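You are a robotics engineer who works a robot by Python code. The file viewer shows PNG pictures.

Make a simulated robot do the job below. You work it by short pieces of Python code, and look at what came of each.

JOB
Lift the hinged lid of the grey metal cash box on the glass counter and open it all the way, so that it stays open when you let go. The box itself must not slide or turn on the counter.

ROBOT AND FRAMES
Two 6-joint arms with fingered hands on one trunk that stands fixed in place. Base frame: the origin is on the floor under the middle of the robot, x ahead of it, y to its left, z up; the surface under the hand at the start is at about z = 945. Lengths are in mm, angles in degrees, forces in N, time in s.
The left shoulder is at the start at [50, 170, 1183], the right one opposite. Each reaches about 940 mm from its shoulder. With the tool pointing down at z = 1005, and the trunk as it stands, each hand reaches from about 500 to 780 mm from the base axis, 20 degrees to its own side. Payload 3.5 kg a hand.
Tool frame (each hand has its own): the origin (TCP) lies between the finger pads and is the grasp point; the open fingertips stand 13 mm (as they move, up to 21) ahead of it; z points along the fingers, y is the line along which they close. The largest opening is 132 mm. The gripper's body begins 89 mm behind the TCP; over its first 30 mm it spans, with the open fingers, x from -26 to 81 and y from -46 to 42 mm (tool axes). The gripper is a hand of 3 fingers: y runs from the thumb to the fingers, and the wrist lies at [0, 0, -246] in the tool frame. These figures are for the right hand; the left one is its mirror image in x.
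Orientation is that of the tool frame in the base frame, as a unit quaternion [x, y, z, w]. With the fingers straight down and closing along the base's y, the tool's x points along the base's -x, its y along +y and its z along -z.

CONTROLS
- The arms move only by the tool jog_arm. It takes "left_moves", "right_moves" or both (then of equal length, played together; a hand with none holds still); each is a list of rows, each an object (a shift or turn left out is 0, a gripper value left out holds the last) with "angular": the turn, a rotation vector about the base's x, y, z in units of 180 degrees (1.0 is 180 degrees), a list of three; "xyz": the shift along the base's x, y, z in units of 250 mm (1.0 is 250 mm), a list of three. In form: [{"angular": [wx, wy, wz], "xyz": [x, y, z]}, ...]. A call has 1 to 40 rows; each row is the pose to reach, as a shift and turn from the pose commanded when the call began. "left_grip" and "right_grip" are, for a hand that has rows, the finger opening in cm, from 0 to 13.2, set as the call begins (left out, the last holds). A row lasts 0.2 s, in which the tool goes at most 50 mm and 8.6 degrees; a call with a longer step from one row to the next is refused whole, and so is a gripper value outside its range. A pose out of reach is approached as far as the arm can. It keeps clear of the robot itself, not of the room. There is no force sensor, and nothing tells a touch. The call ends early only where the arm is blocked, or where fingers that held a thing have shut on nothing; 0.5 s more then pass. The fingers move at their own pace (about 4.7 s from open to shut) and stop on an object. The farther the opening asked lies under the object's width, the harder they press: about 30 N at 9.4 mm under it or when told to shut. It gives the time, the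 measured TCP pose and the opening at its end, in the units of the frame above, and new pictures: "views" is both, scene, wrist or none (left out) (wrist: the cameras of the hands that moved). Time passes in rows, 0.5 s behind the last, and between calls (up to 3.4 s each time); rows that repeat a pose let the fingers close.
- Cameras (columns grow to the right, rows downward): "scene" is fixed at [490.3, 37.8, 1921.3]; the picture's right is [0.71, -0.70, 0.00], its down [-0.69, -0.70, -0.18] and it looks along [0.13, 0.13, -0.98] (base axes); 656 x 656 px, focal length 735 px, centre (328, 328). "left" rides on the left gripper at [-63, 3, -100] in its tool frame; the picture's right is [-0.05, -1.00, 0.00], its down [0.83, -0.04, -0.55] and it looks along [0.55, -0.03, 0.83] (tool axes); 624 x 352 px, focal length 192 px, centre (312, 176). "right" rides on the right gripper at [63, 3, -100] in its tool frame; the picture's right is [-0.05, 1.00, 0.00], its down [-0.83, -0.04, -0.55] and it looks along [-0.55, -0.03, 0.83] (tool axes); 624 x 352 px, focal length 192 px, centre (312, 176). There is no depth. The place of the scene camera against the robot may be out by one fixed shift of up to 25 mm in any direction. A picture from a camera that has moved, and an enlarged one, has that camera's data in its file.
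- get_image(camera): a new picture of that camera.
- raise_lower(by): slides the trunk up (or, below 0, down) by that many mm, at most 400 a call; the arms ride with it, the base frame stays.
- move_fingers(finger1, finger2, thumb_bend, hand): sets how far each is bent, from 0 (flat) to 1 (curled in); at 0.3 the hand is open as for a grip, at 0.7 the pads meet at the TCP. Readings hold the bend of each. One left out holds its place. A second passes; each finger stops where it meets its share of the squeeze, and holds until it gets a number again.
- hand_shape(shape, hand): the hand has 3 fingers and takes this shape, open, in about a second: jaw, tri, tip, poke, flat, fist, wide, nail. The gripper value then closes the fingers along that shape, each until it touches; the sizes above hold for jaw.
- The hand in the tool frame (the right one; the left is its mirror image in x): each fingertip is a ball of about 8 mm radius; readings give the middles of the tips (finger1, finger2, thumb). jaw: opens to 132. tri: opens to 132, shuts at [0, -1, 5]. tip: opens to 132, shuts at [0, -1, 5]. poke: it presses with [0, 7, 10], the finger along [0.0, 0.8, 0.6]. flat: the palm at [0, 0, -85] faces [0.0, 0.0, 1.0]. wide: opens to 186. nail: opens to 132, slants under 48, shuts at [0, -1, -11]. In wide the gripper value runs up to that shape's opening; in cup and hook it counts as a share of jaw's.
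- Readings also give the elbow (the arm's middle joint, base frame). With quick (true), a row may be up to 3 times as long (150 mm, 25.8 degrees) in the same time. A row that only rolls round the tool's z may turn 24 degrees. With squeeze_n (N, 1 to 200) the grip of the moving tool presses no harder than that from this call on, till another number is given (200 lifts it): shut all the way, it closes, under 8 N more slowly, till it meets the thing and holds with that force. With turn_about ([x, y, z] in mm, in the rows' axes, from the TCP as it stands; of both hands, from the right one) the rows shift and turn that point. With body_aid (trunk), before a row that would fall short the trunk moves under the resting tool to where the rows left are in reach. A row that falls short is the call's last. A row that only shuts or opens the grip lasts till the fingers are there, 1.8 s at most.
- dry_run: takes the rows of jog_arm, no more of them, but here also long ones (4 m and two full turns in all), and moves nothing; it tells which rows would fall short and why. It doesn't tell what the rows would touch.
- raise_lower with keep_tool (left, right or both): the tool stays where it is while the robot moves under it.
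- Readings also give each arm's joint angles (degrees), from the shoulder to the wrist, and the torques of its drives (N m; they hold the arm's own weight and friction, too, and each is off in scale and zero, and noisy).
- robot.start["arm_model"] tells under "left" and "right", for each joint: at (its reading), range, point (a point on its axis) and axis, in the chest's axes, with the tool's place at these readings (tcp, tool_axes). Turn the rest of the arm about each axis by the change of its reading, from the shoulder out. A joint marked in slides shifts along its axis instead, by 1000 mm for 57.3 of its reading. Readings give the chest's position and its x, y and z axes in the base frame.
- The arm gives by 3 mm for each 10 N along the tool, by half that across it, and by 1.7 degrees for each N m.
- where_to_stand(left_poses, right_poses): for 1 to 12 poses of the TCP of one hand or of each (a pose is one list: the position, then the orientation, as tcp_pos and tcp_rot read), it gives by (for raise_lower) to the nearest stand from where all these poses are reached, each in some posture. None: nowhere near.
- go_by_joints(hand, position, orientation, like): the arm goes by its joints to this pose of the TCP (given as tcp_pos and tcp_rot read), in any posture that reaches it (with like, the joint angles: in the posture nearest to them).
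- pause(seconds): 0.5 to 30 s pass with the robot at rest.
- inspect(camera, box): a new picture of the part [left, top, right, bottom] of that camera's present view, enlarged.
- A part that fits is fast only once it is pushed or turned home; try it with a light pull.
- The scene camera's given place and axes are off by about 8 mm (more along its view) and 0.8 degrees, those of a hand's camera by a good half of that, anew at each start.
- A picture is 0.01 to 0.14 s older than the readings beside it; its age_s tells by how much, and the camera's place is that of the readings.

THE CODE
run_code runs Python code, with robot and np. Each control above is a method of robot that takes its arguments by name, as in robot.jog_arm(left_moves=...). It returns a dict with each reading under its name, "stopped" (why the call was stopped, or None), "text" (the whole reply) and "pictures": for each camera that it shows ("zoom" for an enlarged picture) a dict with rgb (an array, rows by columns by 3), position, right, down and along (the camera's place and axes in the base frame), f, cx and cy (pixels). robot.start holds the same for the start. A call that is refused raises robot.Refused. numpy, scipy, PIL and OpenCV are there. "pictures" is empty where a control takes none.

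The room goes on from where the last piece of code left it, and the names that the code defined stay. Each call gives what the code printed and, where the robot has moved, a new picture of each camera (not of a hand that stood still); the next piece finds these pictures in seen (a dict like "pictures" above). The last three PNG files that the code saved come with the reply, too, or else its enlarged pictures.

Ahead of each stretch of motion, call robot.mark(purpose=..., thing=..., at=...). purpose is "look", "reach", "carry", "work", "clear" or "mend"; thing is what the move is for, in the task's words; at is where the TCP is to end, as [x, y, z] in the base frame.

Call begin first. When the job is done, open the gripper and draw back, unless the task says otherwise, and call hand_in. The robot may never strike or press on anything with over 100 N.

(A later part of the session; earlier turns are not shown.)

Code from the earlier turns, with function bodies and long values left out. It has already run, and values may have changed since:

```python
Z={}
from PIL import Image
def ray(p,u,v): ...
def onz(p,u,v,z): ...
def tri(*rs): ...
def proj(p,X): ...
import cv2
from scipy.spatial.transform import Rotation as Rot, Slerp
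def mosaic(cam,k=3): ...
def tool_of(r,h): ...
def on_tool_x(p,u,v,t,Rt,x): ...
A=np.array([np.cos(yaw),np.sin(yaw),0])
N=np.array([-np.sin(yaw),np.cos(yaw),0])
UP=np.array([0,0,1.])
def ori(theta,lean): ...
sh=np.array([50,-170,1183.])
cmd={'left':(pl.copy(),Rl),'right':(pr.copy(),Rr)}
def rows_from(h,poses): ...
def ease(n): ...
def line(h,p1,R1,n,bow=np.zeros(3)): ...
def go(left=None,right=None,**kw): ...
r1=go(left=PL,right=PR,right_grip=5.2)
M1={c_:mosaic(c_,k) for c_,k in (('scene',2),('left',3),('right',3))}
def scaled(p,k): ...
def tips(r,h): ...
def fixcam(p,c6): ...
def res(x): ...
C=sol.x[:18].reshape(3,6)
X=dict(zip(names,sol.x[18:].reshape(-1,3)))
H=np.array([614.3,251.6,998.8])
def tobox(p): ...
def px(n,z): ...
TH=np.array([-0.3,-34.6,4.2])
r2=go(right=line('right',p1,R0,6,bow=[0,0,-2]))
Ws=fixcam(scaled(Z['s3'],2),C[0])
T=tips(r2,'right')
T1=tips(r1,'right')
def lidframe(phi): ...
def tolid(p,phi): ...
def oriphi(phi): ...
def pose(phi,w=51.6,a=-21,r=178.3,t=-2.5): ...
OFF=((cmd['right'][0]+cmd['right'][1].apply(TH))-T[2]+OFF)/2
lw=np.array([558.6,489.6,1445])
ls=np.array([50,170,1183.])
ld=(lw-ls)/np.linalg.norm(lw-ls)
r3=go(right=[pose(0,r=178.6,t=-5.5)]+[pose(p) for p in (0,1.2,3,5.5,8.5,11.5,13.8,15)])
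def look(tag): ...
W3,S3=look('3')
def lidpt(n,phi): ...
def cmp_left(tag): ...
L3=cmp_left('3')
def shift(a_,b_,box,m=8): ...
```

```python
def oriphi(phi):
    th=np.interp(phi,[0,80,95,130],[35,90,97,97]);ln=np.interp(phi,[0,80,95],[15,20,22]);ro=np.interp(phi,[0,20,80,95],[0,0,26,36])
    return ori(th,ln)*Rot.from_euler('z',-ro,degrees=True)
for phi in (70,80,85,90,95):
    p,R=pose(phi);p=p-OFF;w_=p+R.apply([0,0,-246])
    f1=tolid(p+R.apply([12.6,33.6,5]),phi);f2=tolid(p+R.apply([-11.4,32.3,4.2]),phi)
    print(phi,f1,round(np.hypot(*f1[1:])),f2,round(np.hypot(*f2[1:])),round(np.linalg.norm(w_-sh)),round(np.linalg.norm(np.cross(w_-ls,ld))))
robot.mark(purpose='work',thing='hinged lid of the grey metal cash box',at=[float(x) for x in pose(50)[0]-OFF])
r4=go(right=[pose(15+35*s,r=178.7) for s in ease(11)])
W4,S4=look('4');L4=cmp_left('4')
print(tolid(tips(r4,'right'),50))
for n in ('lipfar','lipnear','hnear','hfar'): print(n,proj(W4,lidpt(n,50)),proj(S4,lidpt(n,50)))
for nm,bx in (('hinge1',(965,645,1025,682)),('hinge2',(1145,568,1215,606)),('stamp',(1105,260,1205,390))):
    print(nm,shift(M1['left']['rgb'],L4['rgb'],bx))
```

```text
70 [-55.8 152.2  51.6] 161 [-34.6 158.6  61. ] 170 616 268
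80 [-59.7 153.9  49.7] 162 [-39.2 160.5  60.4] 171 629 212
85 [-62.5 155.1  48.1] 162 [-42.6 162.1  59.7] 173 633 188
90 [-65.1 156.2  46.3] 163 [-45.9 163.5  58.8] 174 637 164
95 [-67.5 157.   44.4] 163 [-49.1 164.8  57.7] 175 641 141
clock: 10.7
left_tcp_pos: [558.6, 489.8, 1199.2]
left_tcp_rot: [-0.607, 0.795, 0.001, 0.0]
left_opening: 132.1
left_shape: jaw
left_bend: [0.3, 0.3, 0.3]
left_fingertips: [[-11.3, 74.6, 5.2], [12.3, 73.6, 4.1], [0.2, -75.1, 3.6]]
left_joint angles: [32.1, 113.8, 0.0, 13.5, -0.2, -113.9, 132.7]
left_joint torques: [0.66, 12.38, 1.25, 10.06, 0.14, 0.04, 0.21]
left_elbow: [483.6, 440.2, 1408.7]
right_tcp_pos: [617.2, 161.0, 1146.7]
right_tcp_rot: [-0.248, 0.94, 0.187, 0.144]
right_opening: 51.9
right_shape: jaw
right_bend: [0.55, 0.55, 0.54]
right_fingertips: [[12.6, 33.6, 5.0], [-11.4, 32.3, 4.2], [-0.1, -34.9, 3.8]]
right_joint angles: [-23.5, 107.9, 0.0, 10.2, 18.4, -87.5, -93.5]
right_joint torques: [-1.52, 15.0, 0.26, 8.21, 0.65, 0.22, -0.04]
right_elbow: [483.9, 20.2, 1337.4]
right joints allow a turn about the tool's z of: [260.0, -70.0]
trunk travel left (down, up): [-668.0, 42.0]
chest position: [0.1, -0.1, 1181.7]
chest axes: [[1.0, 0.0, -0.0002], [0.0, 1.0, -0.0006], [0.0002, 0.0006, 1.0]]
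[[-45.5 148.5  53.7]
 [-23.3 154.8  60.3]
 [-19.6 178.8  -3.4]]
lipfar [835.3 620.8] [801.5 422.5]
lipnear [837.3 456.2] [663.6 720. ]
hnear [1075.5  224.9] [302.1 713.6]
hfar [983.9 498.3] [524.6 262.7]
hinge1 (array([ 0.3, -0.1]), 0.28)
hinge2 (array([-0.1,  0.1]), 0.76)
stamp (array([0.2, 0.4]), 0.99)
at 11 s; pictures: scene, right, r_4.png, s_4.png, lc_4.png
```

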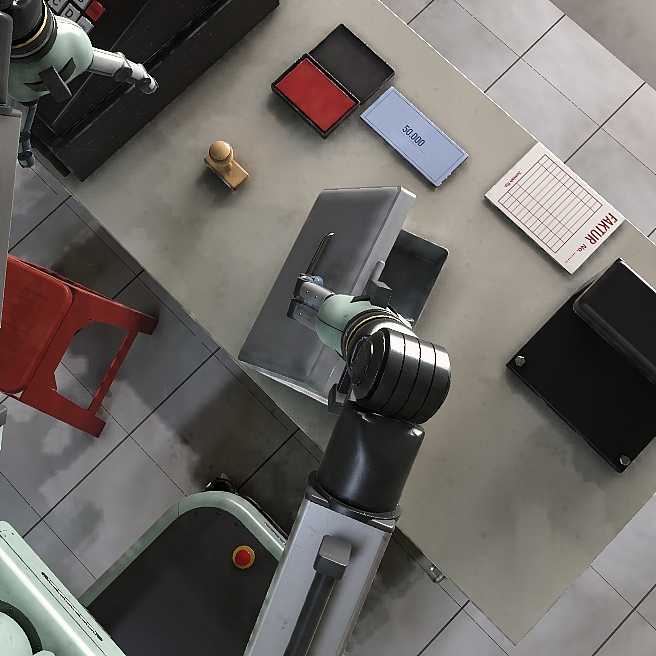

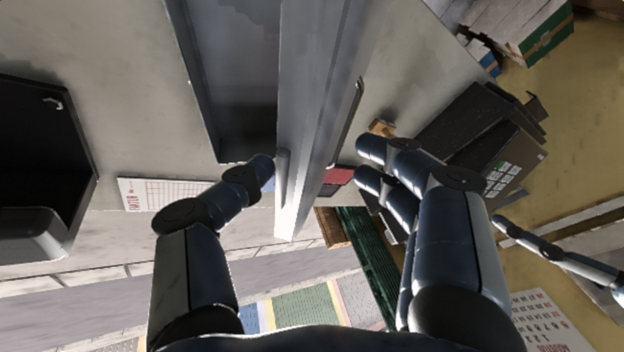

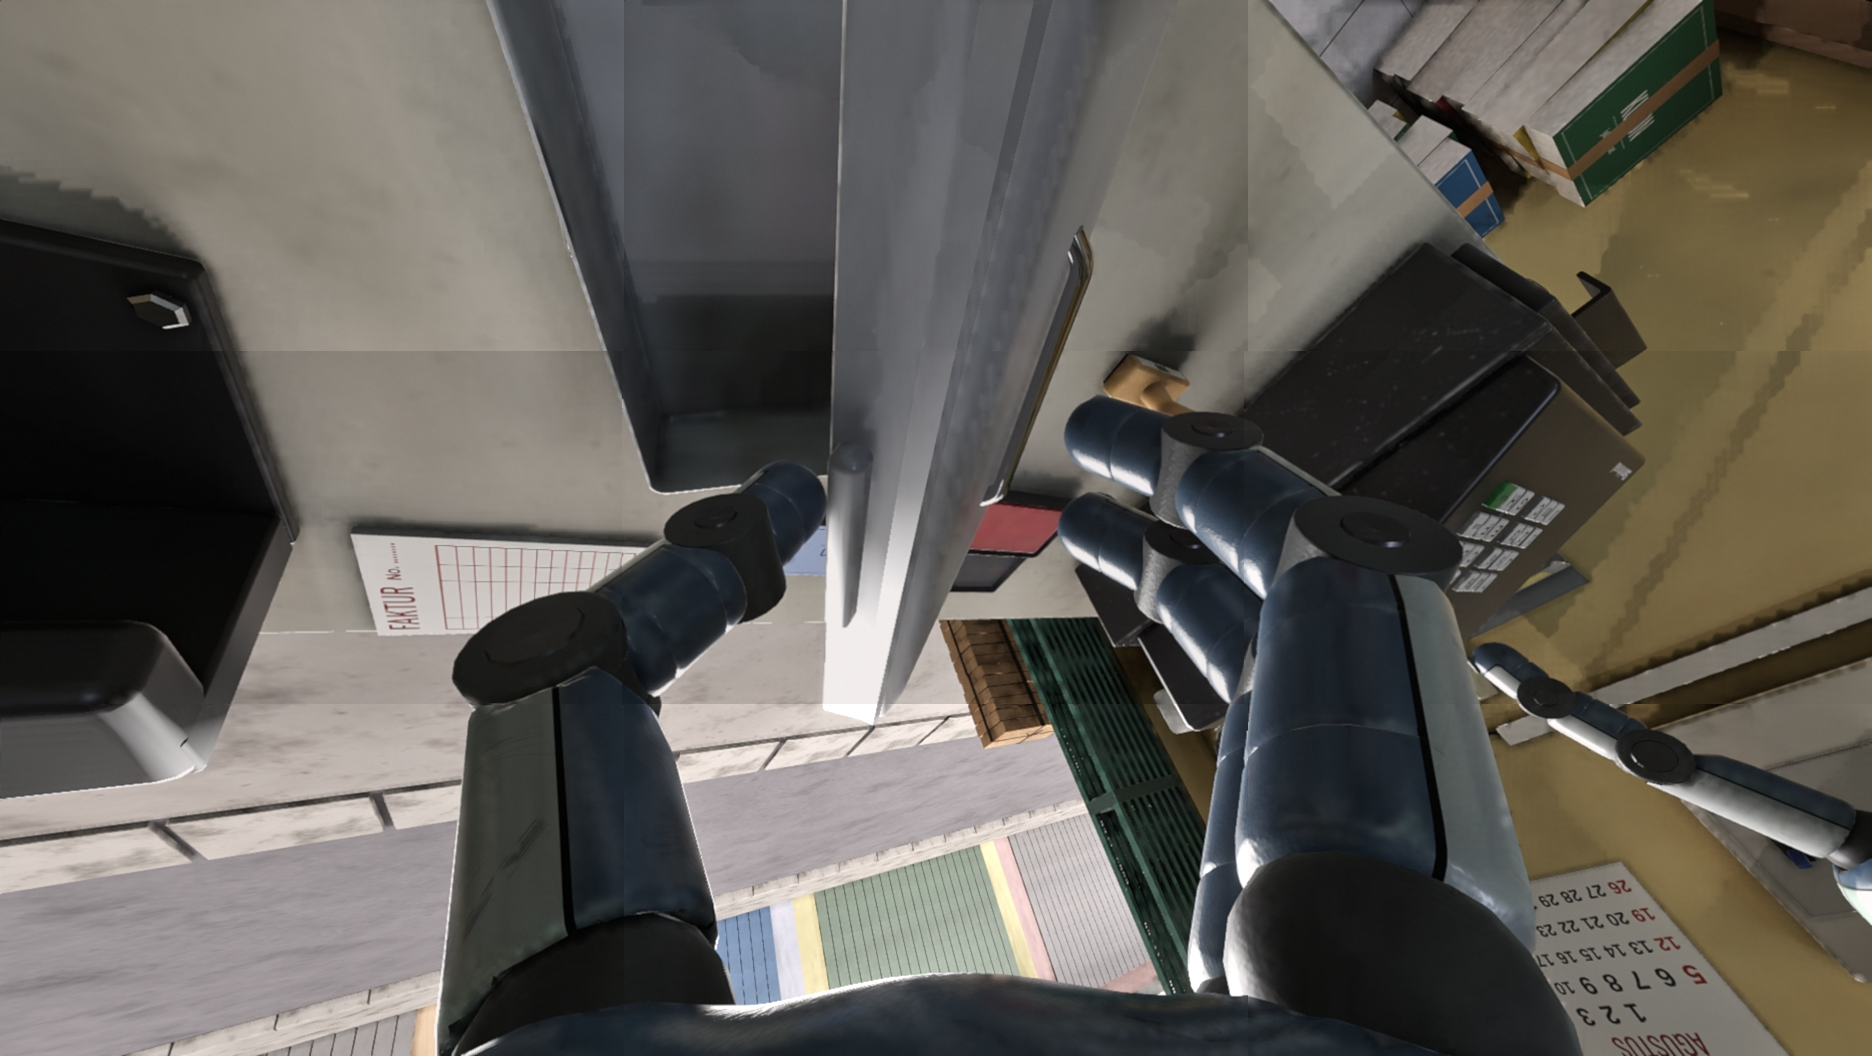

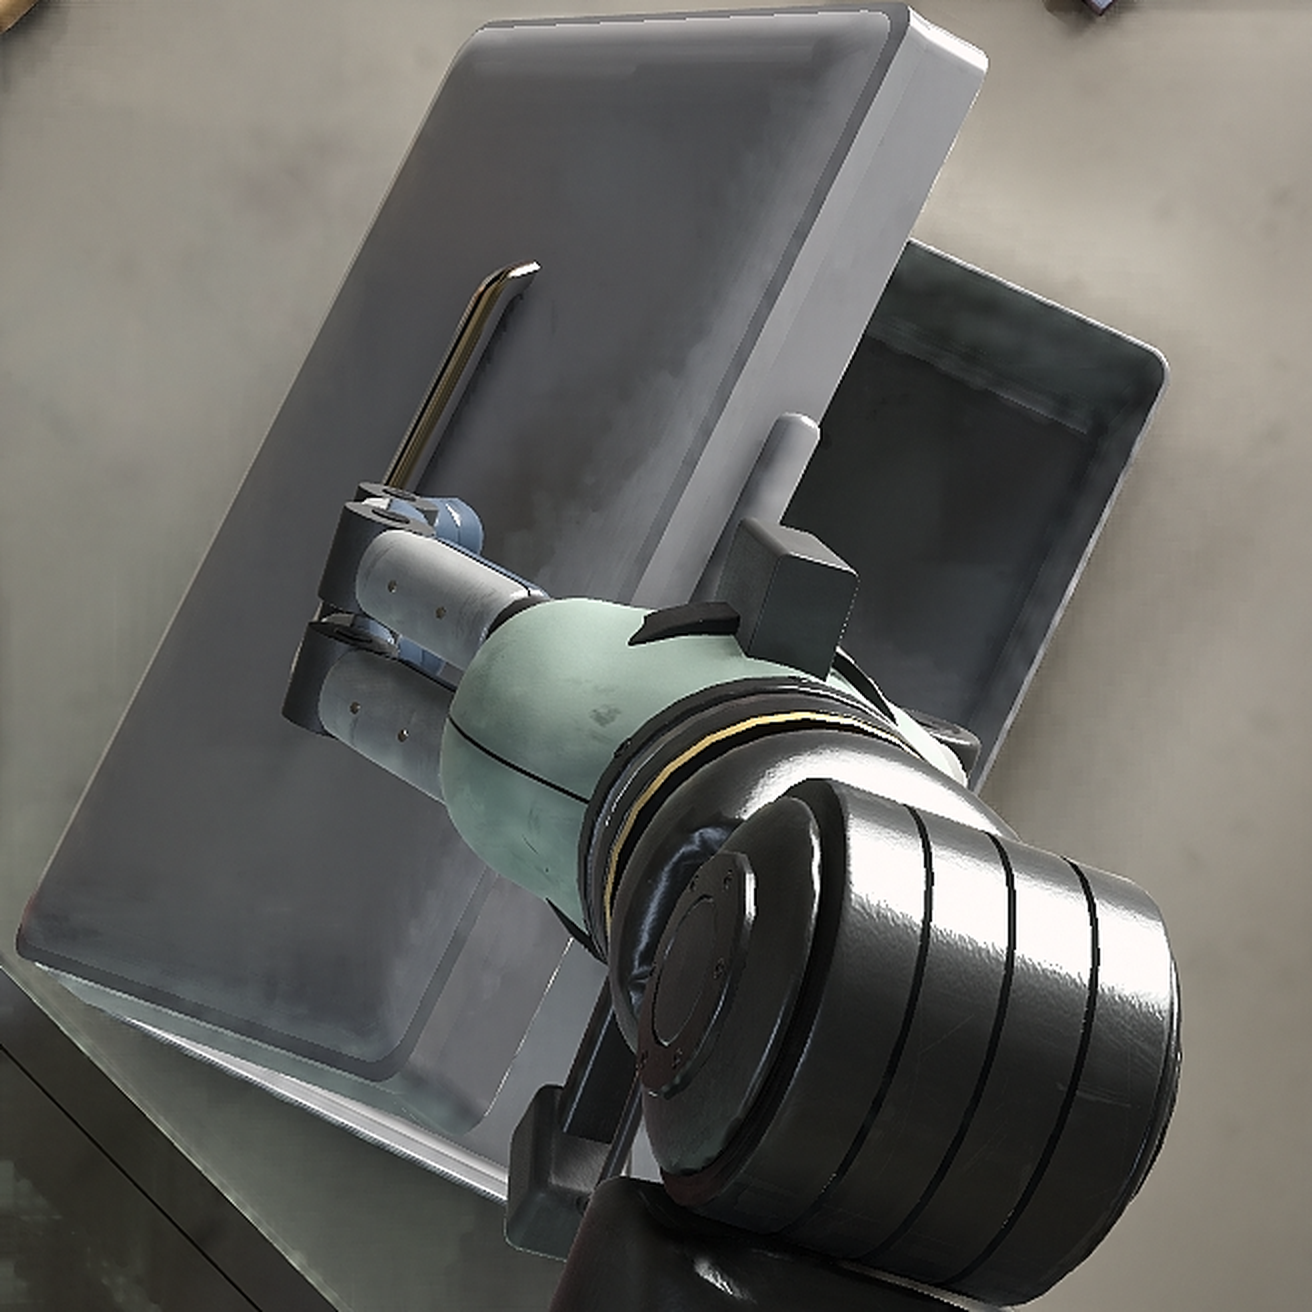

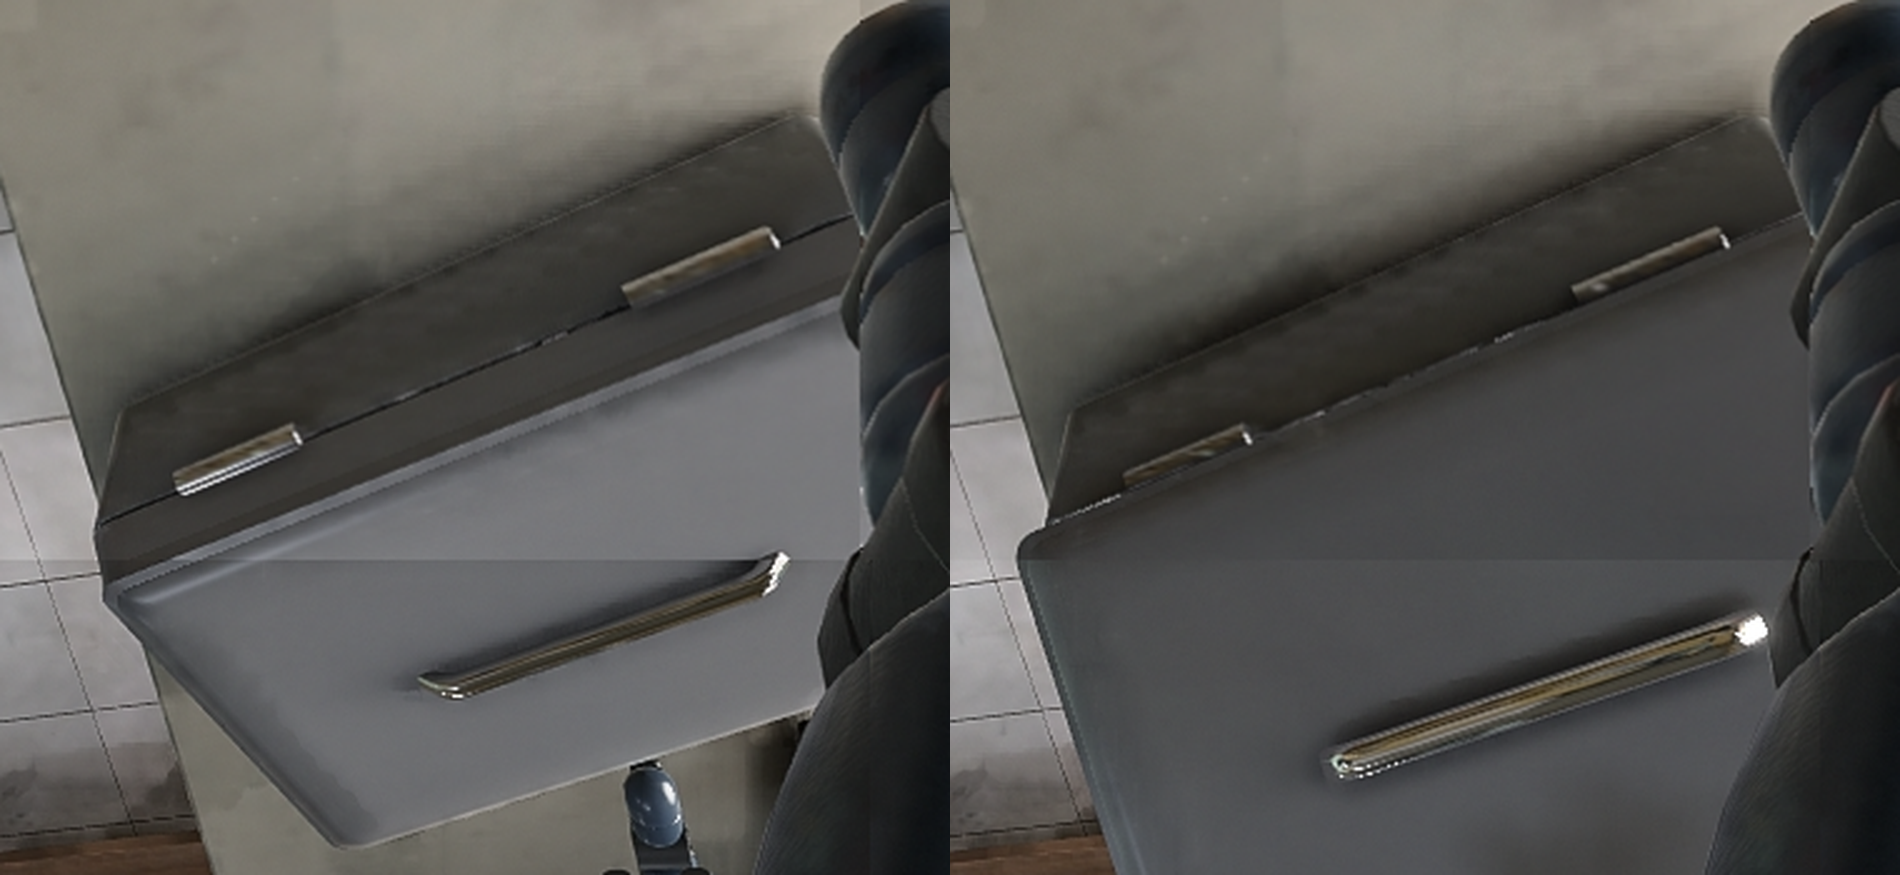

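```python
robot.mark(purpose='work',thing='hinged lid of the grey metal cash box',at=[float(x) for x in pose(87)[0]-OFF])
r5=go(right=[pose(50+37*s,r=178.9) for s in ease(12)])
def look(tag):
    m=mosaic('right',3);Image.fromarray(m['rgb']).save(f'r_{tag}.png')
    s=robot.inspect(camera='scene',box=[170,130,470,430])['pictures']['zoom']
    Image.fromarray(s['rgb']).resize((1312,1312),Image.LANCZOS).save(f's_{tag}.png')
    l=mosaic('left',3);Image.fromarray(l['rgb']).save(f'l_{tag}.png')
    return fixcam(m,C[2]),fixcam(scaled(s,2),C[0]),fixcam(l,C[1])
W5,S5,L5=look('5')
print(tolid(tips(r5,'right'),87))
for ph in (87,90,93):
  for n in ('lipfar','lipnear','hnear'): print(ph,n,proj(W5,lidpt(n,ph)),proj(S5,lidpt(n,ph)),proj(L5,lidpt(n,ph)))
```

```text
clock: 13.5
left_tcp_pos: [559.9, 489.6, 1199.2]
left_tcp_rot: [-0.607, 0.795, 0.001, 0.0]
left_opening: 132.1
left_shape: jaw
left_bend: [0.3, 0.3, 0.3]
left_fingertips: [[-11.3, 74.6, 5.2], [12.3, 73.6, 4.1], [0.2, -75.1, 3.6]]
left_joint angles: [32.0, 113.8, 0.0, 13.5, -0.2, -113.9, 132.7]
left_joint torques: [0.61, 12.34, 1.11, 9.7, 0.14, 0.05, 0.17]
left_elbow: [483.6, 440.2, 1408.7]
right_tcp_pos: [573.1, 256.5, 1173.2]
right_tcp_rot: [-0.424, 0.887, -0.045, 0.18]
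right_opening: 52.0
right_shape: jaw
right_bend: [0.54, 0.55, 0.54]
right_fingertips: [[12.4, 33.6, 5.0], [-11.4, 32.3, 4.2], [-0.1, -34.9, 3.8]]
right_joint angles: [-43.1, 110.3, 0.0, 12.3, -10.9, -91.8, -100.1]
right_joint torques: [-0.48, 14.67, 0.29, 8.46, -0.19, 0.33, -0.12]
right_elbow: [417.3, 174.6, 1369.8]
right joints allow a turn about the tool's z of: [270.0, -70.0]
trunk travel left (down, up): [-668.0, 42.0]
chest position: [-0.4, 0.8, 1181.5]
chest axes: [[1.0, 0.0, -0.0001], [0.0, 1.0, -0.0009], [0.0001, 0.0009, 1.0]]
[[-61.1 156.1  48.7]
 [-41.6 163.2  60.5]
 [-19.1 179.3  -1.7]]
87 lipfar [786.3 595.9] [538.8 361.3] [1229.5  875.1]
87 lipnear [855.4 462. ] [420.9 604. ] [1089.   911.8]
87 hnear [1057.6  250.4] [329.1 718.7] [1006.3  738.9]
90 lipfar [815.2 607.5] [505.  346.4] [1223.   865.4]
90 lipnear [895.1 480.9] [386.8 588.5] [1080.9  903.5]
90 hnear [1071.4  256.5] [314.5 712.9] [1002.4  732.5]
93 lipfar [843.9 617.4] [471.6 332.3] [1215.7  854.3]
93 lipnear [933.9 497.6] [353.2 573.7] [1072.3  893.9]
93 hnear [1084.6  262. ] [300.3 707.4] [998.5 725.9]
at 14 s; pictures: scene, right, r_5.png, s_5.png, l_5.png
```

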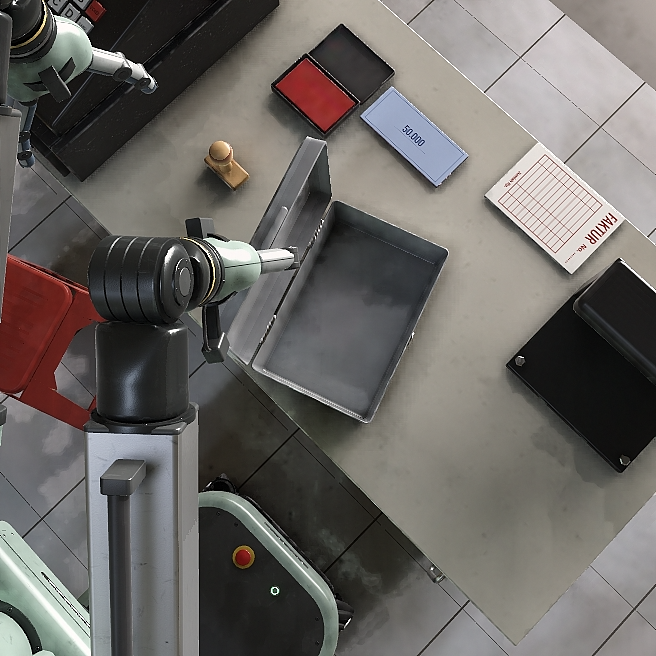

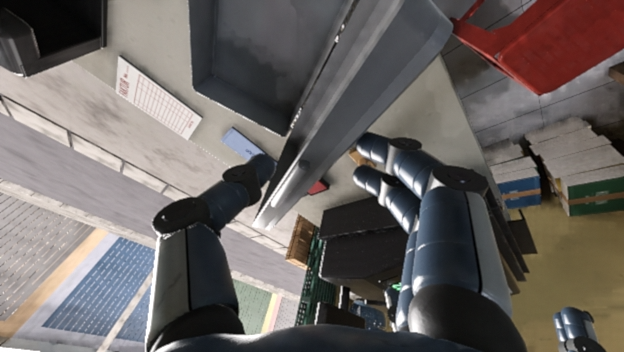

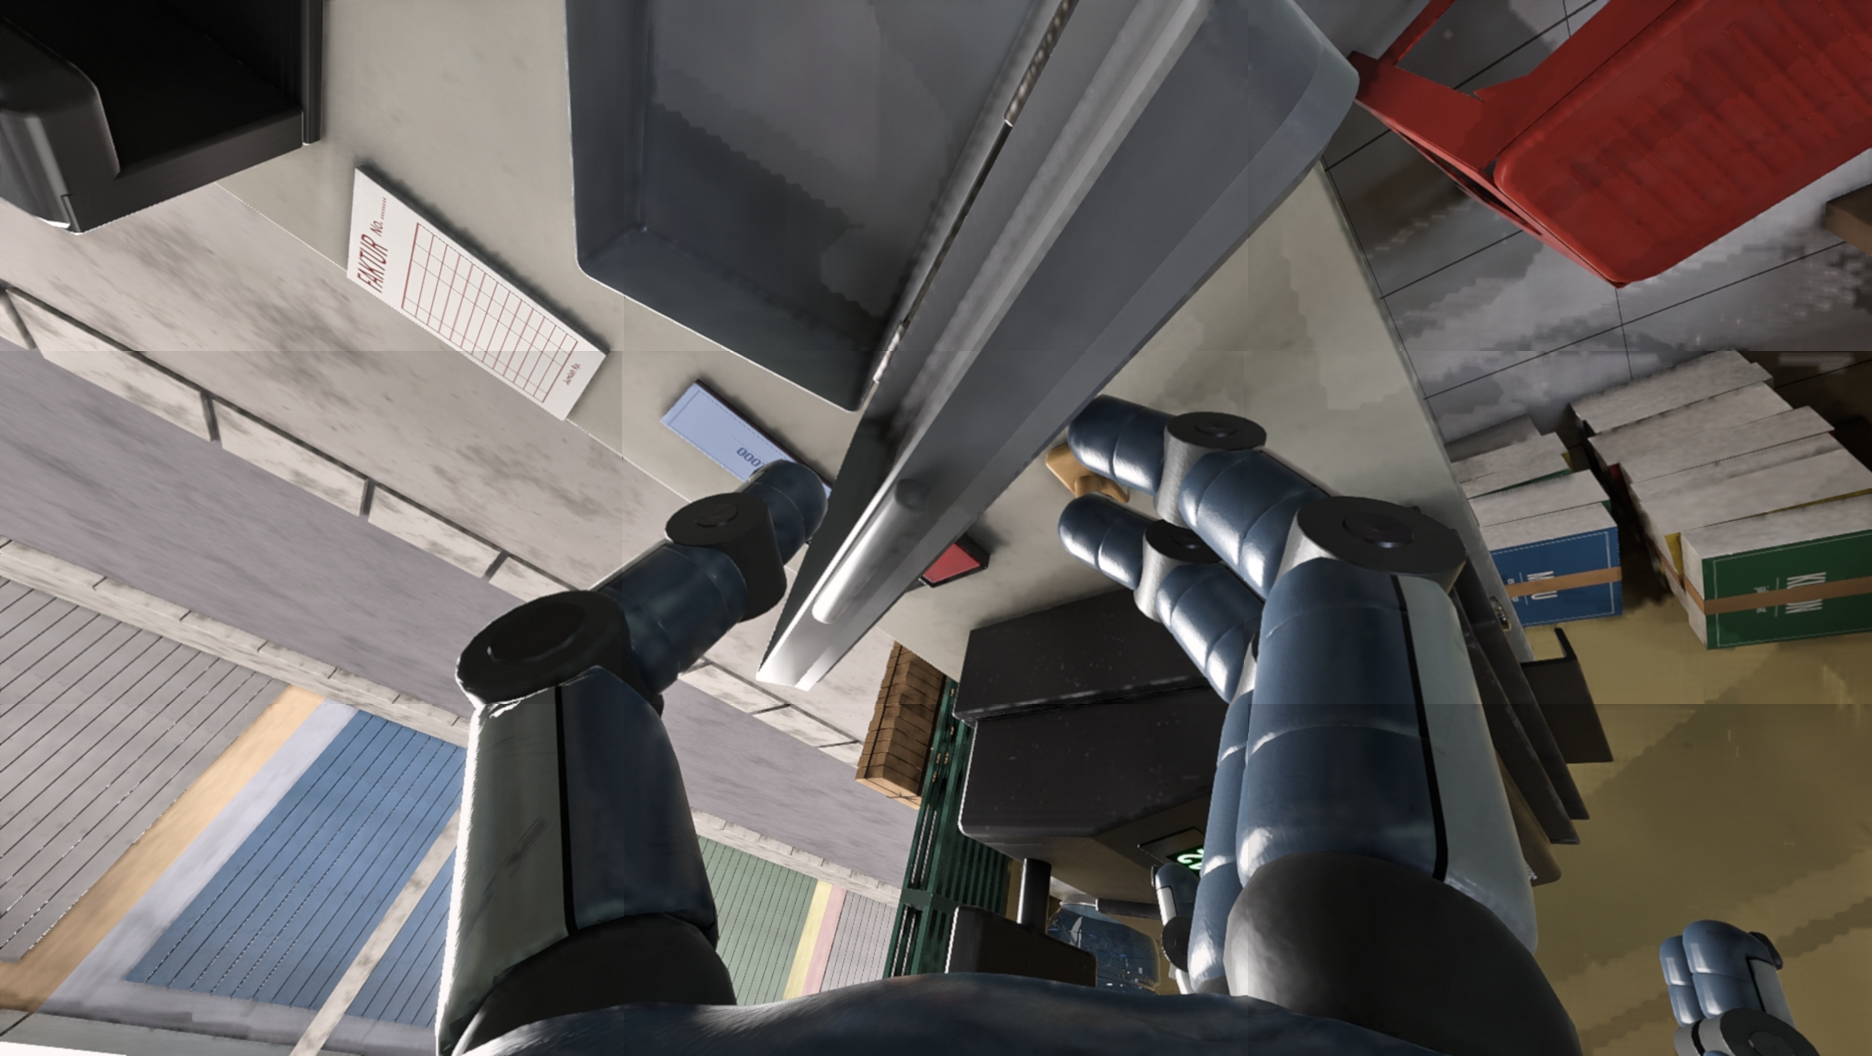

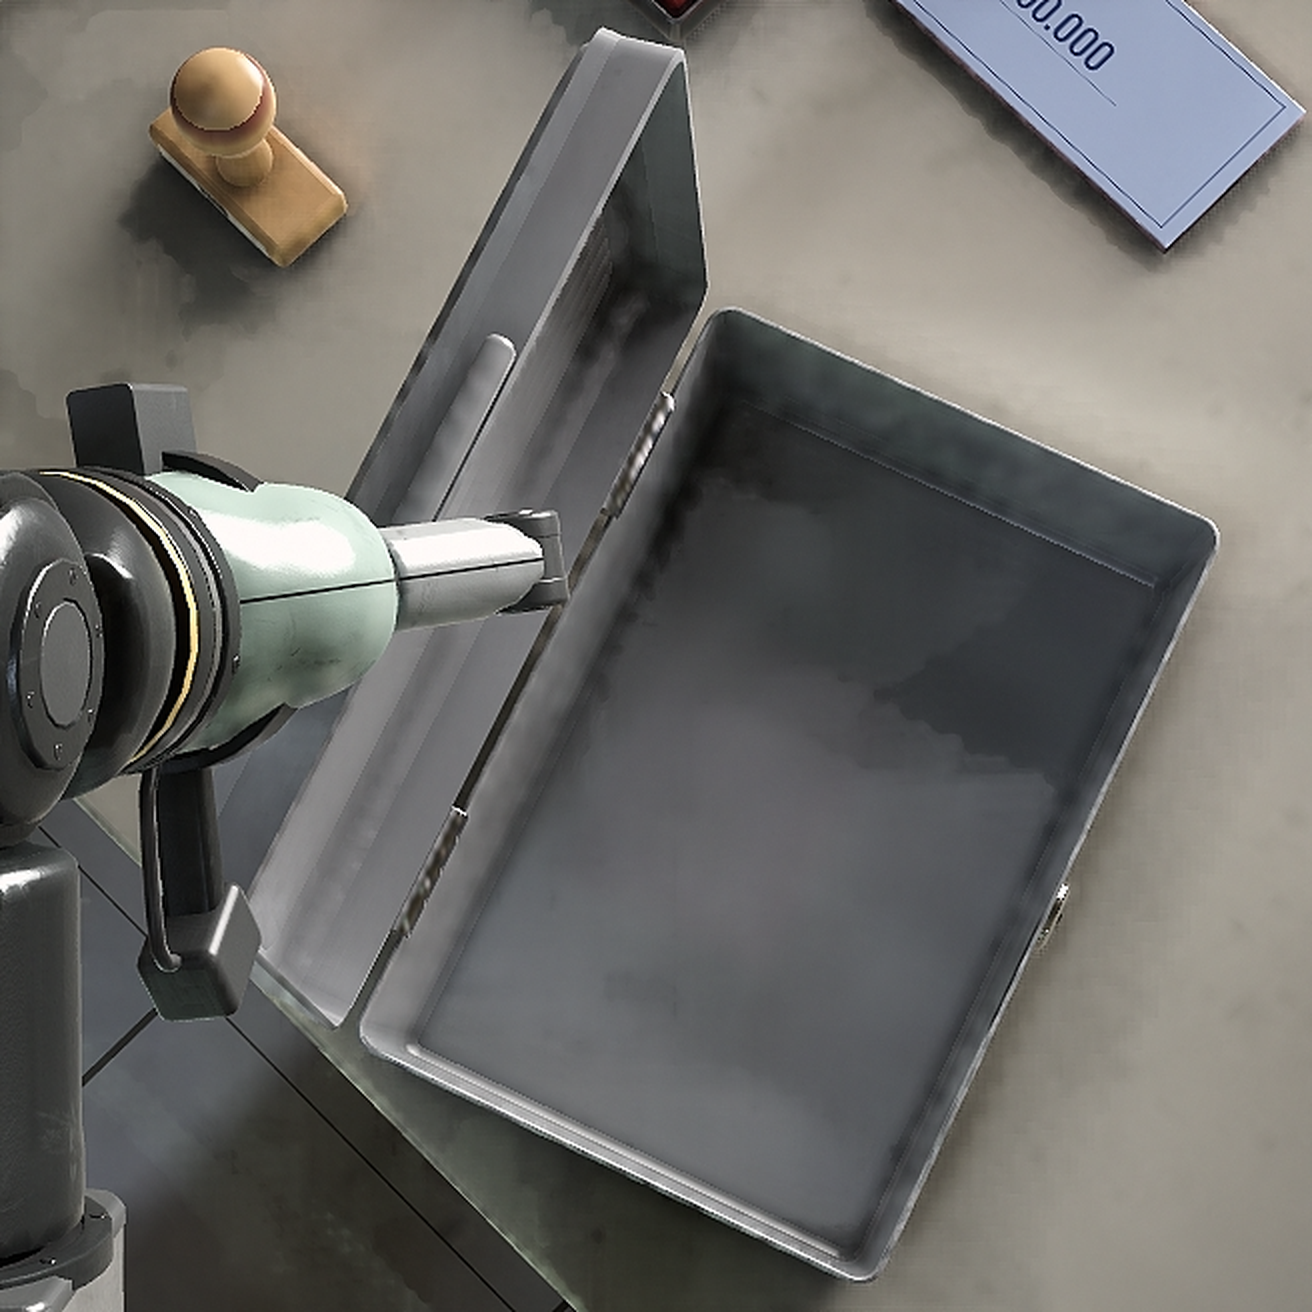

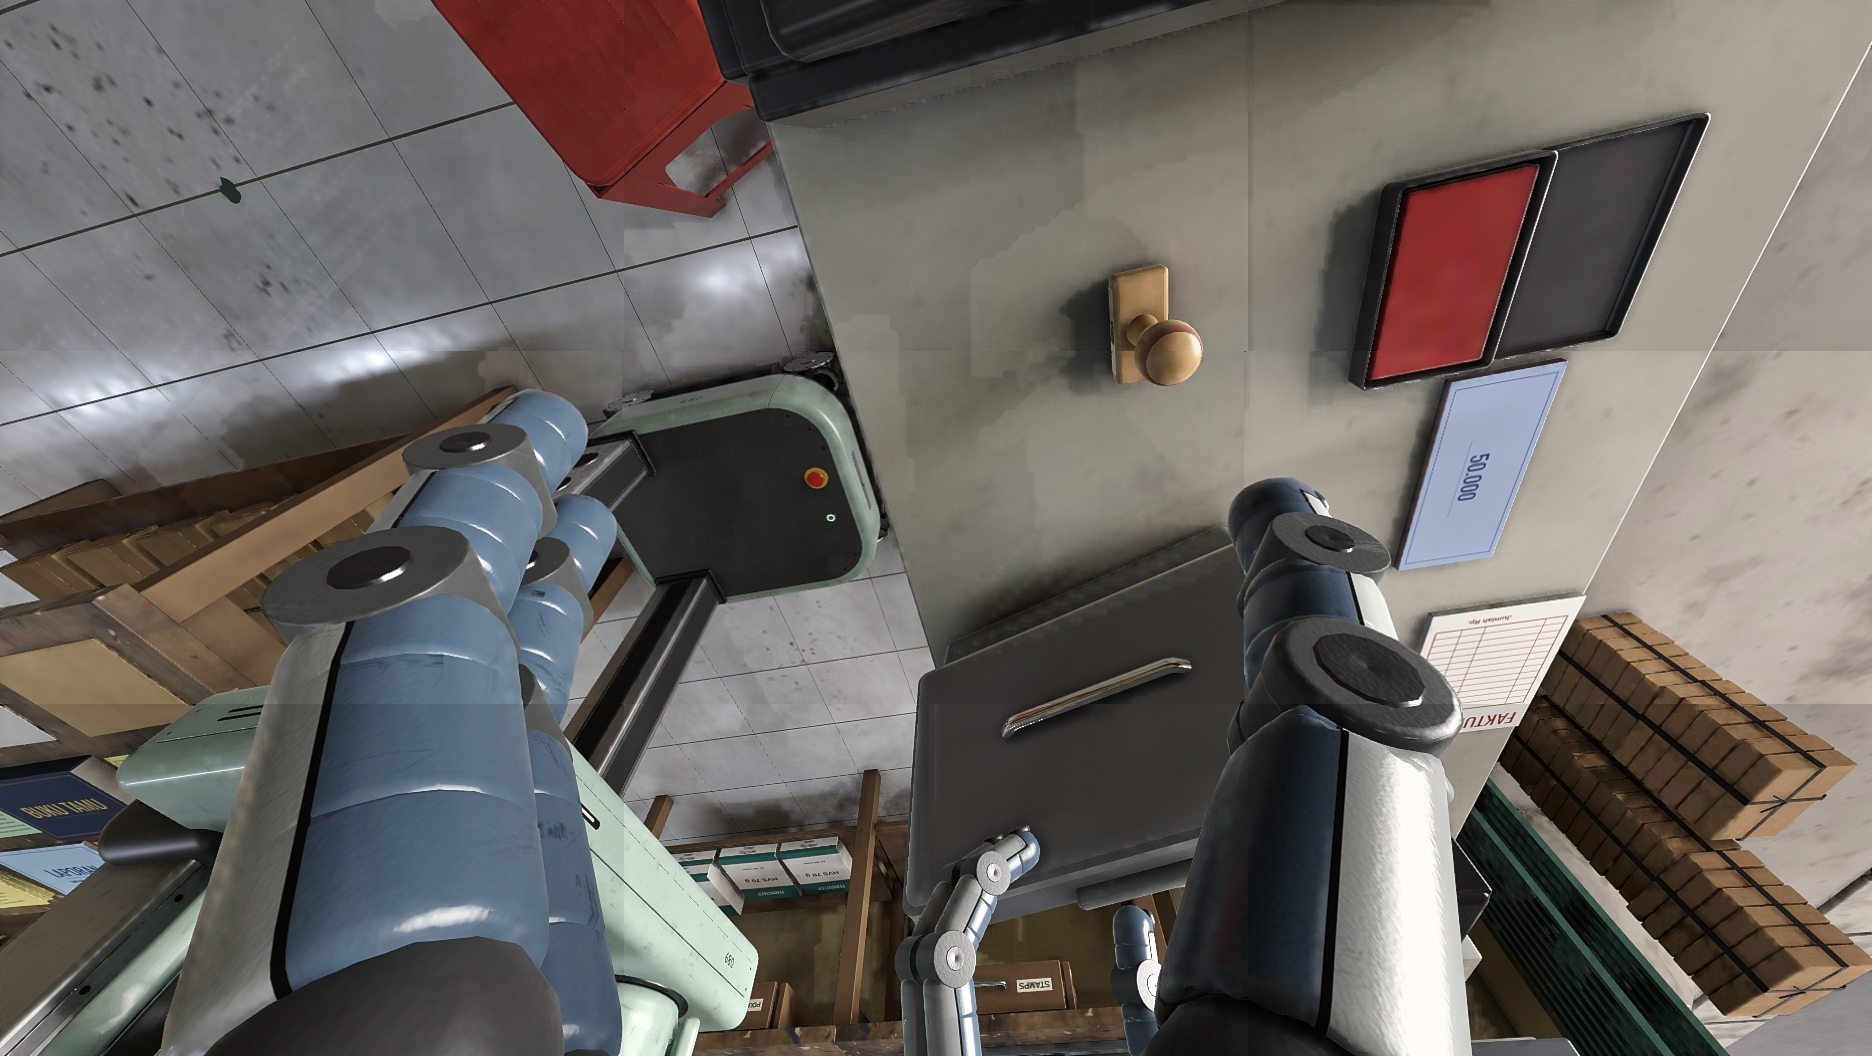

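```python
F1=np.array([12.4,33.6,5.0]);F2=np.array([-11.4,32.3,4.2]);J1=np.array([12,46.6,-15.4])
pc,Rc=cmd['right']
f1l=tolid(pc-OFF+Rc.apply(F1),90.5);print(f1l)
def pose2(phi):
    d=phi-90.5
    R=Rot.from_rotvec(A*np.radians(0.2*d))*Rc
    return H+lidframe(phi)@f1l-R.apply(F1)+OFF,R
for phi in (90.5,95,100,105,110,115,120,125):
    p,R=pose2(phi);p=p-OFF;w_=p+R.apply([0,0,-246])
    print(phi,'th',tolid(p+R.apply(TH),phi),'f2',tolid(p+R.apply(F2),phi),'j',tolid(p+R.apply(J1),phi),round(np.linalg.norm(w_-sh)),round(np.linalg.norm(np.cross(w_-ls,ld))))
robot.mark(purpose='work',thing='hinged lid of the grey metal cash box',at=[float(x) for x in pose2(111)[0]-OFF])
r6=go(right=[pose2(90.5+20.5*s) for s in ease(10)])
W6,S6,L6=look('6')
for ph in (100,105,108,111):
  for n in ('lipfar','lipnear','hnear'): print(ph,n,proj(W6,lidpt(n,ph)),proj(S6,lidpt(n,ph)),proj(L6,lidpt(n,ph)))
```

```text
[-63.4 158.8  37.9]
90.5 th [-21.  178.4 -13.4] f2 [-44.  166.6  49.3] j [-76.6 175.1  50.1] 634 179
95 th [-21.  173.5 -15. ] f2 [-44.  167.6  48.5] j [-76.6 176.1  48.5] 636 170
100 th [-21.  167.9 -16.3] f2 [-44.  168.7  47.5] j [-76.6 177.2  46.6] 638 160
105 th [-21.  162.2 -16.9] f2 [-44.  169.6  46.4] j [-76.6 178.   44.7] 639 151
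110 th [-21.  156.4 -17. ] f2 [-44.  170.5  45.3] j [-76.6 178.6  42.6] 640 142
115 th [-21.  150.7 -16.4] f2 [-44.  171.2  44. ] j [-76.6 179.   40.5] 641 134
120 th [-21.  145.1 -15.3] f2 [-44.  171.8  42.7] j [-76.6 179.1  38.4] 641 128
125 th [-21.  139.6 -13.5] f2 [-44.  172.2  41.3] j [-76.6 179.1  36.3] 640 123
clock: 16.1
left_tcp_pos: [560.0, 489.3, 1199.3]
left_tcp_rot: [-0.607, 0.795, 0.001, 0.0]
left_opening: 132.1
left_shape: jaw
left_bend: [0.3, 0.3, 0.3]
left_fingertips: [[-11.3, 74.6, 5.2], [12.3, 73.6, 4.1], [0.2, -75.1, 3.6]]
left_joint angles: [32.0, 113.8, 0.0, 13.5, -0.2, -113.9, 132.7]
left_joint torques: [0.71, 12.28, 1.06, 9.77, 0.15, 0.01, 0.2]
left_elbow: [483.6, 440.2, 1408.7]
right_tcp_pos: [553.9, 304.9, 1146.4]
right_tcp_rot: [-0.418, 0.89, -0.014, 0.181]
right_opening: 52.8
right_shape: jaw
right_bend: [0.54, 0.55, 0.54]
right_fingertips: [[12.4, 33.6, 5.0], [-11.4, 32.3, 4.2], [-0.1, -36.1, 3.9]]
right_joint angles: [-46.4, 107.6, 0.0, 12.7, -8.7, -88.5, -95.2]
right_joint torques: [-1.55, 14.89, 0.19, 8.4, 0.4, 0.46, -0.14]
right_elbow: [408.3, 203.6, 1348.6]
right joints allow a turn about the tool's z of: [260.0, -70.0]
trunk travel left (down, up): [-668.0, 42.0]
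chest position: [-0.3, 0.5, 1181.5]
chest axes: [[1.0, 0.0, -0.0001], [0.0, 1.0, -0.0007], [0.0001, 0.0007, 1.0]]
100 lipfar [708.  664.9] [395.8 302.8] [1196.6  822.3]
100 lipnear [748.7 543.2] [277.2 542. ] [1050.9  865.9]
100 hnear [916.6 222.4] [269.4 696.2] [989.4 709.2]
105 lipfar [766.5 667.9] [344.3 284.8] [1181.2  795.5]
105 lipnear [831.9 554.9] [225.7 522. ] [1034.8  842. ]
105 hnear [943.4 228.3] [249.3 689.5] [983.2 696.8]
108 lipfar [799.4 667.3] [314.8 275.3] [1171.3  777.8]
108 lipnear [877.3 558.4] [196.3 511.1] [1024.9  826.1]
108 hnear [958.2 230.8] [238.1 686. ] [979.7 689.2]
111 lipfar [830.6 665.2] [286.4 266.9] [1161.2  759.2]
111 lipnear [919.2 559.5] [168.1 501.2] [1015.   809.3]
111 hnear [972.2 232.6] [227.6 683. ] [976.2 681.5]
at 16 s; pictures: scene, right, r_6.png, s_6.png, l_6.png
```

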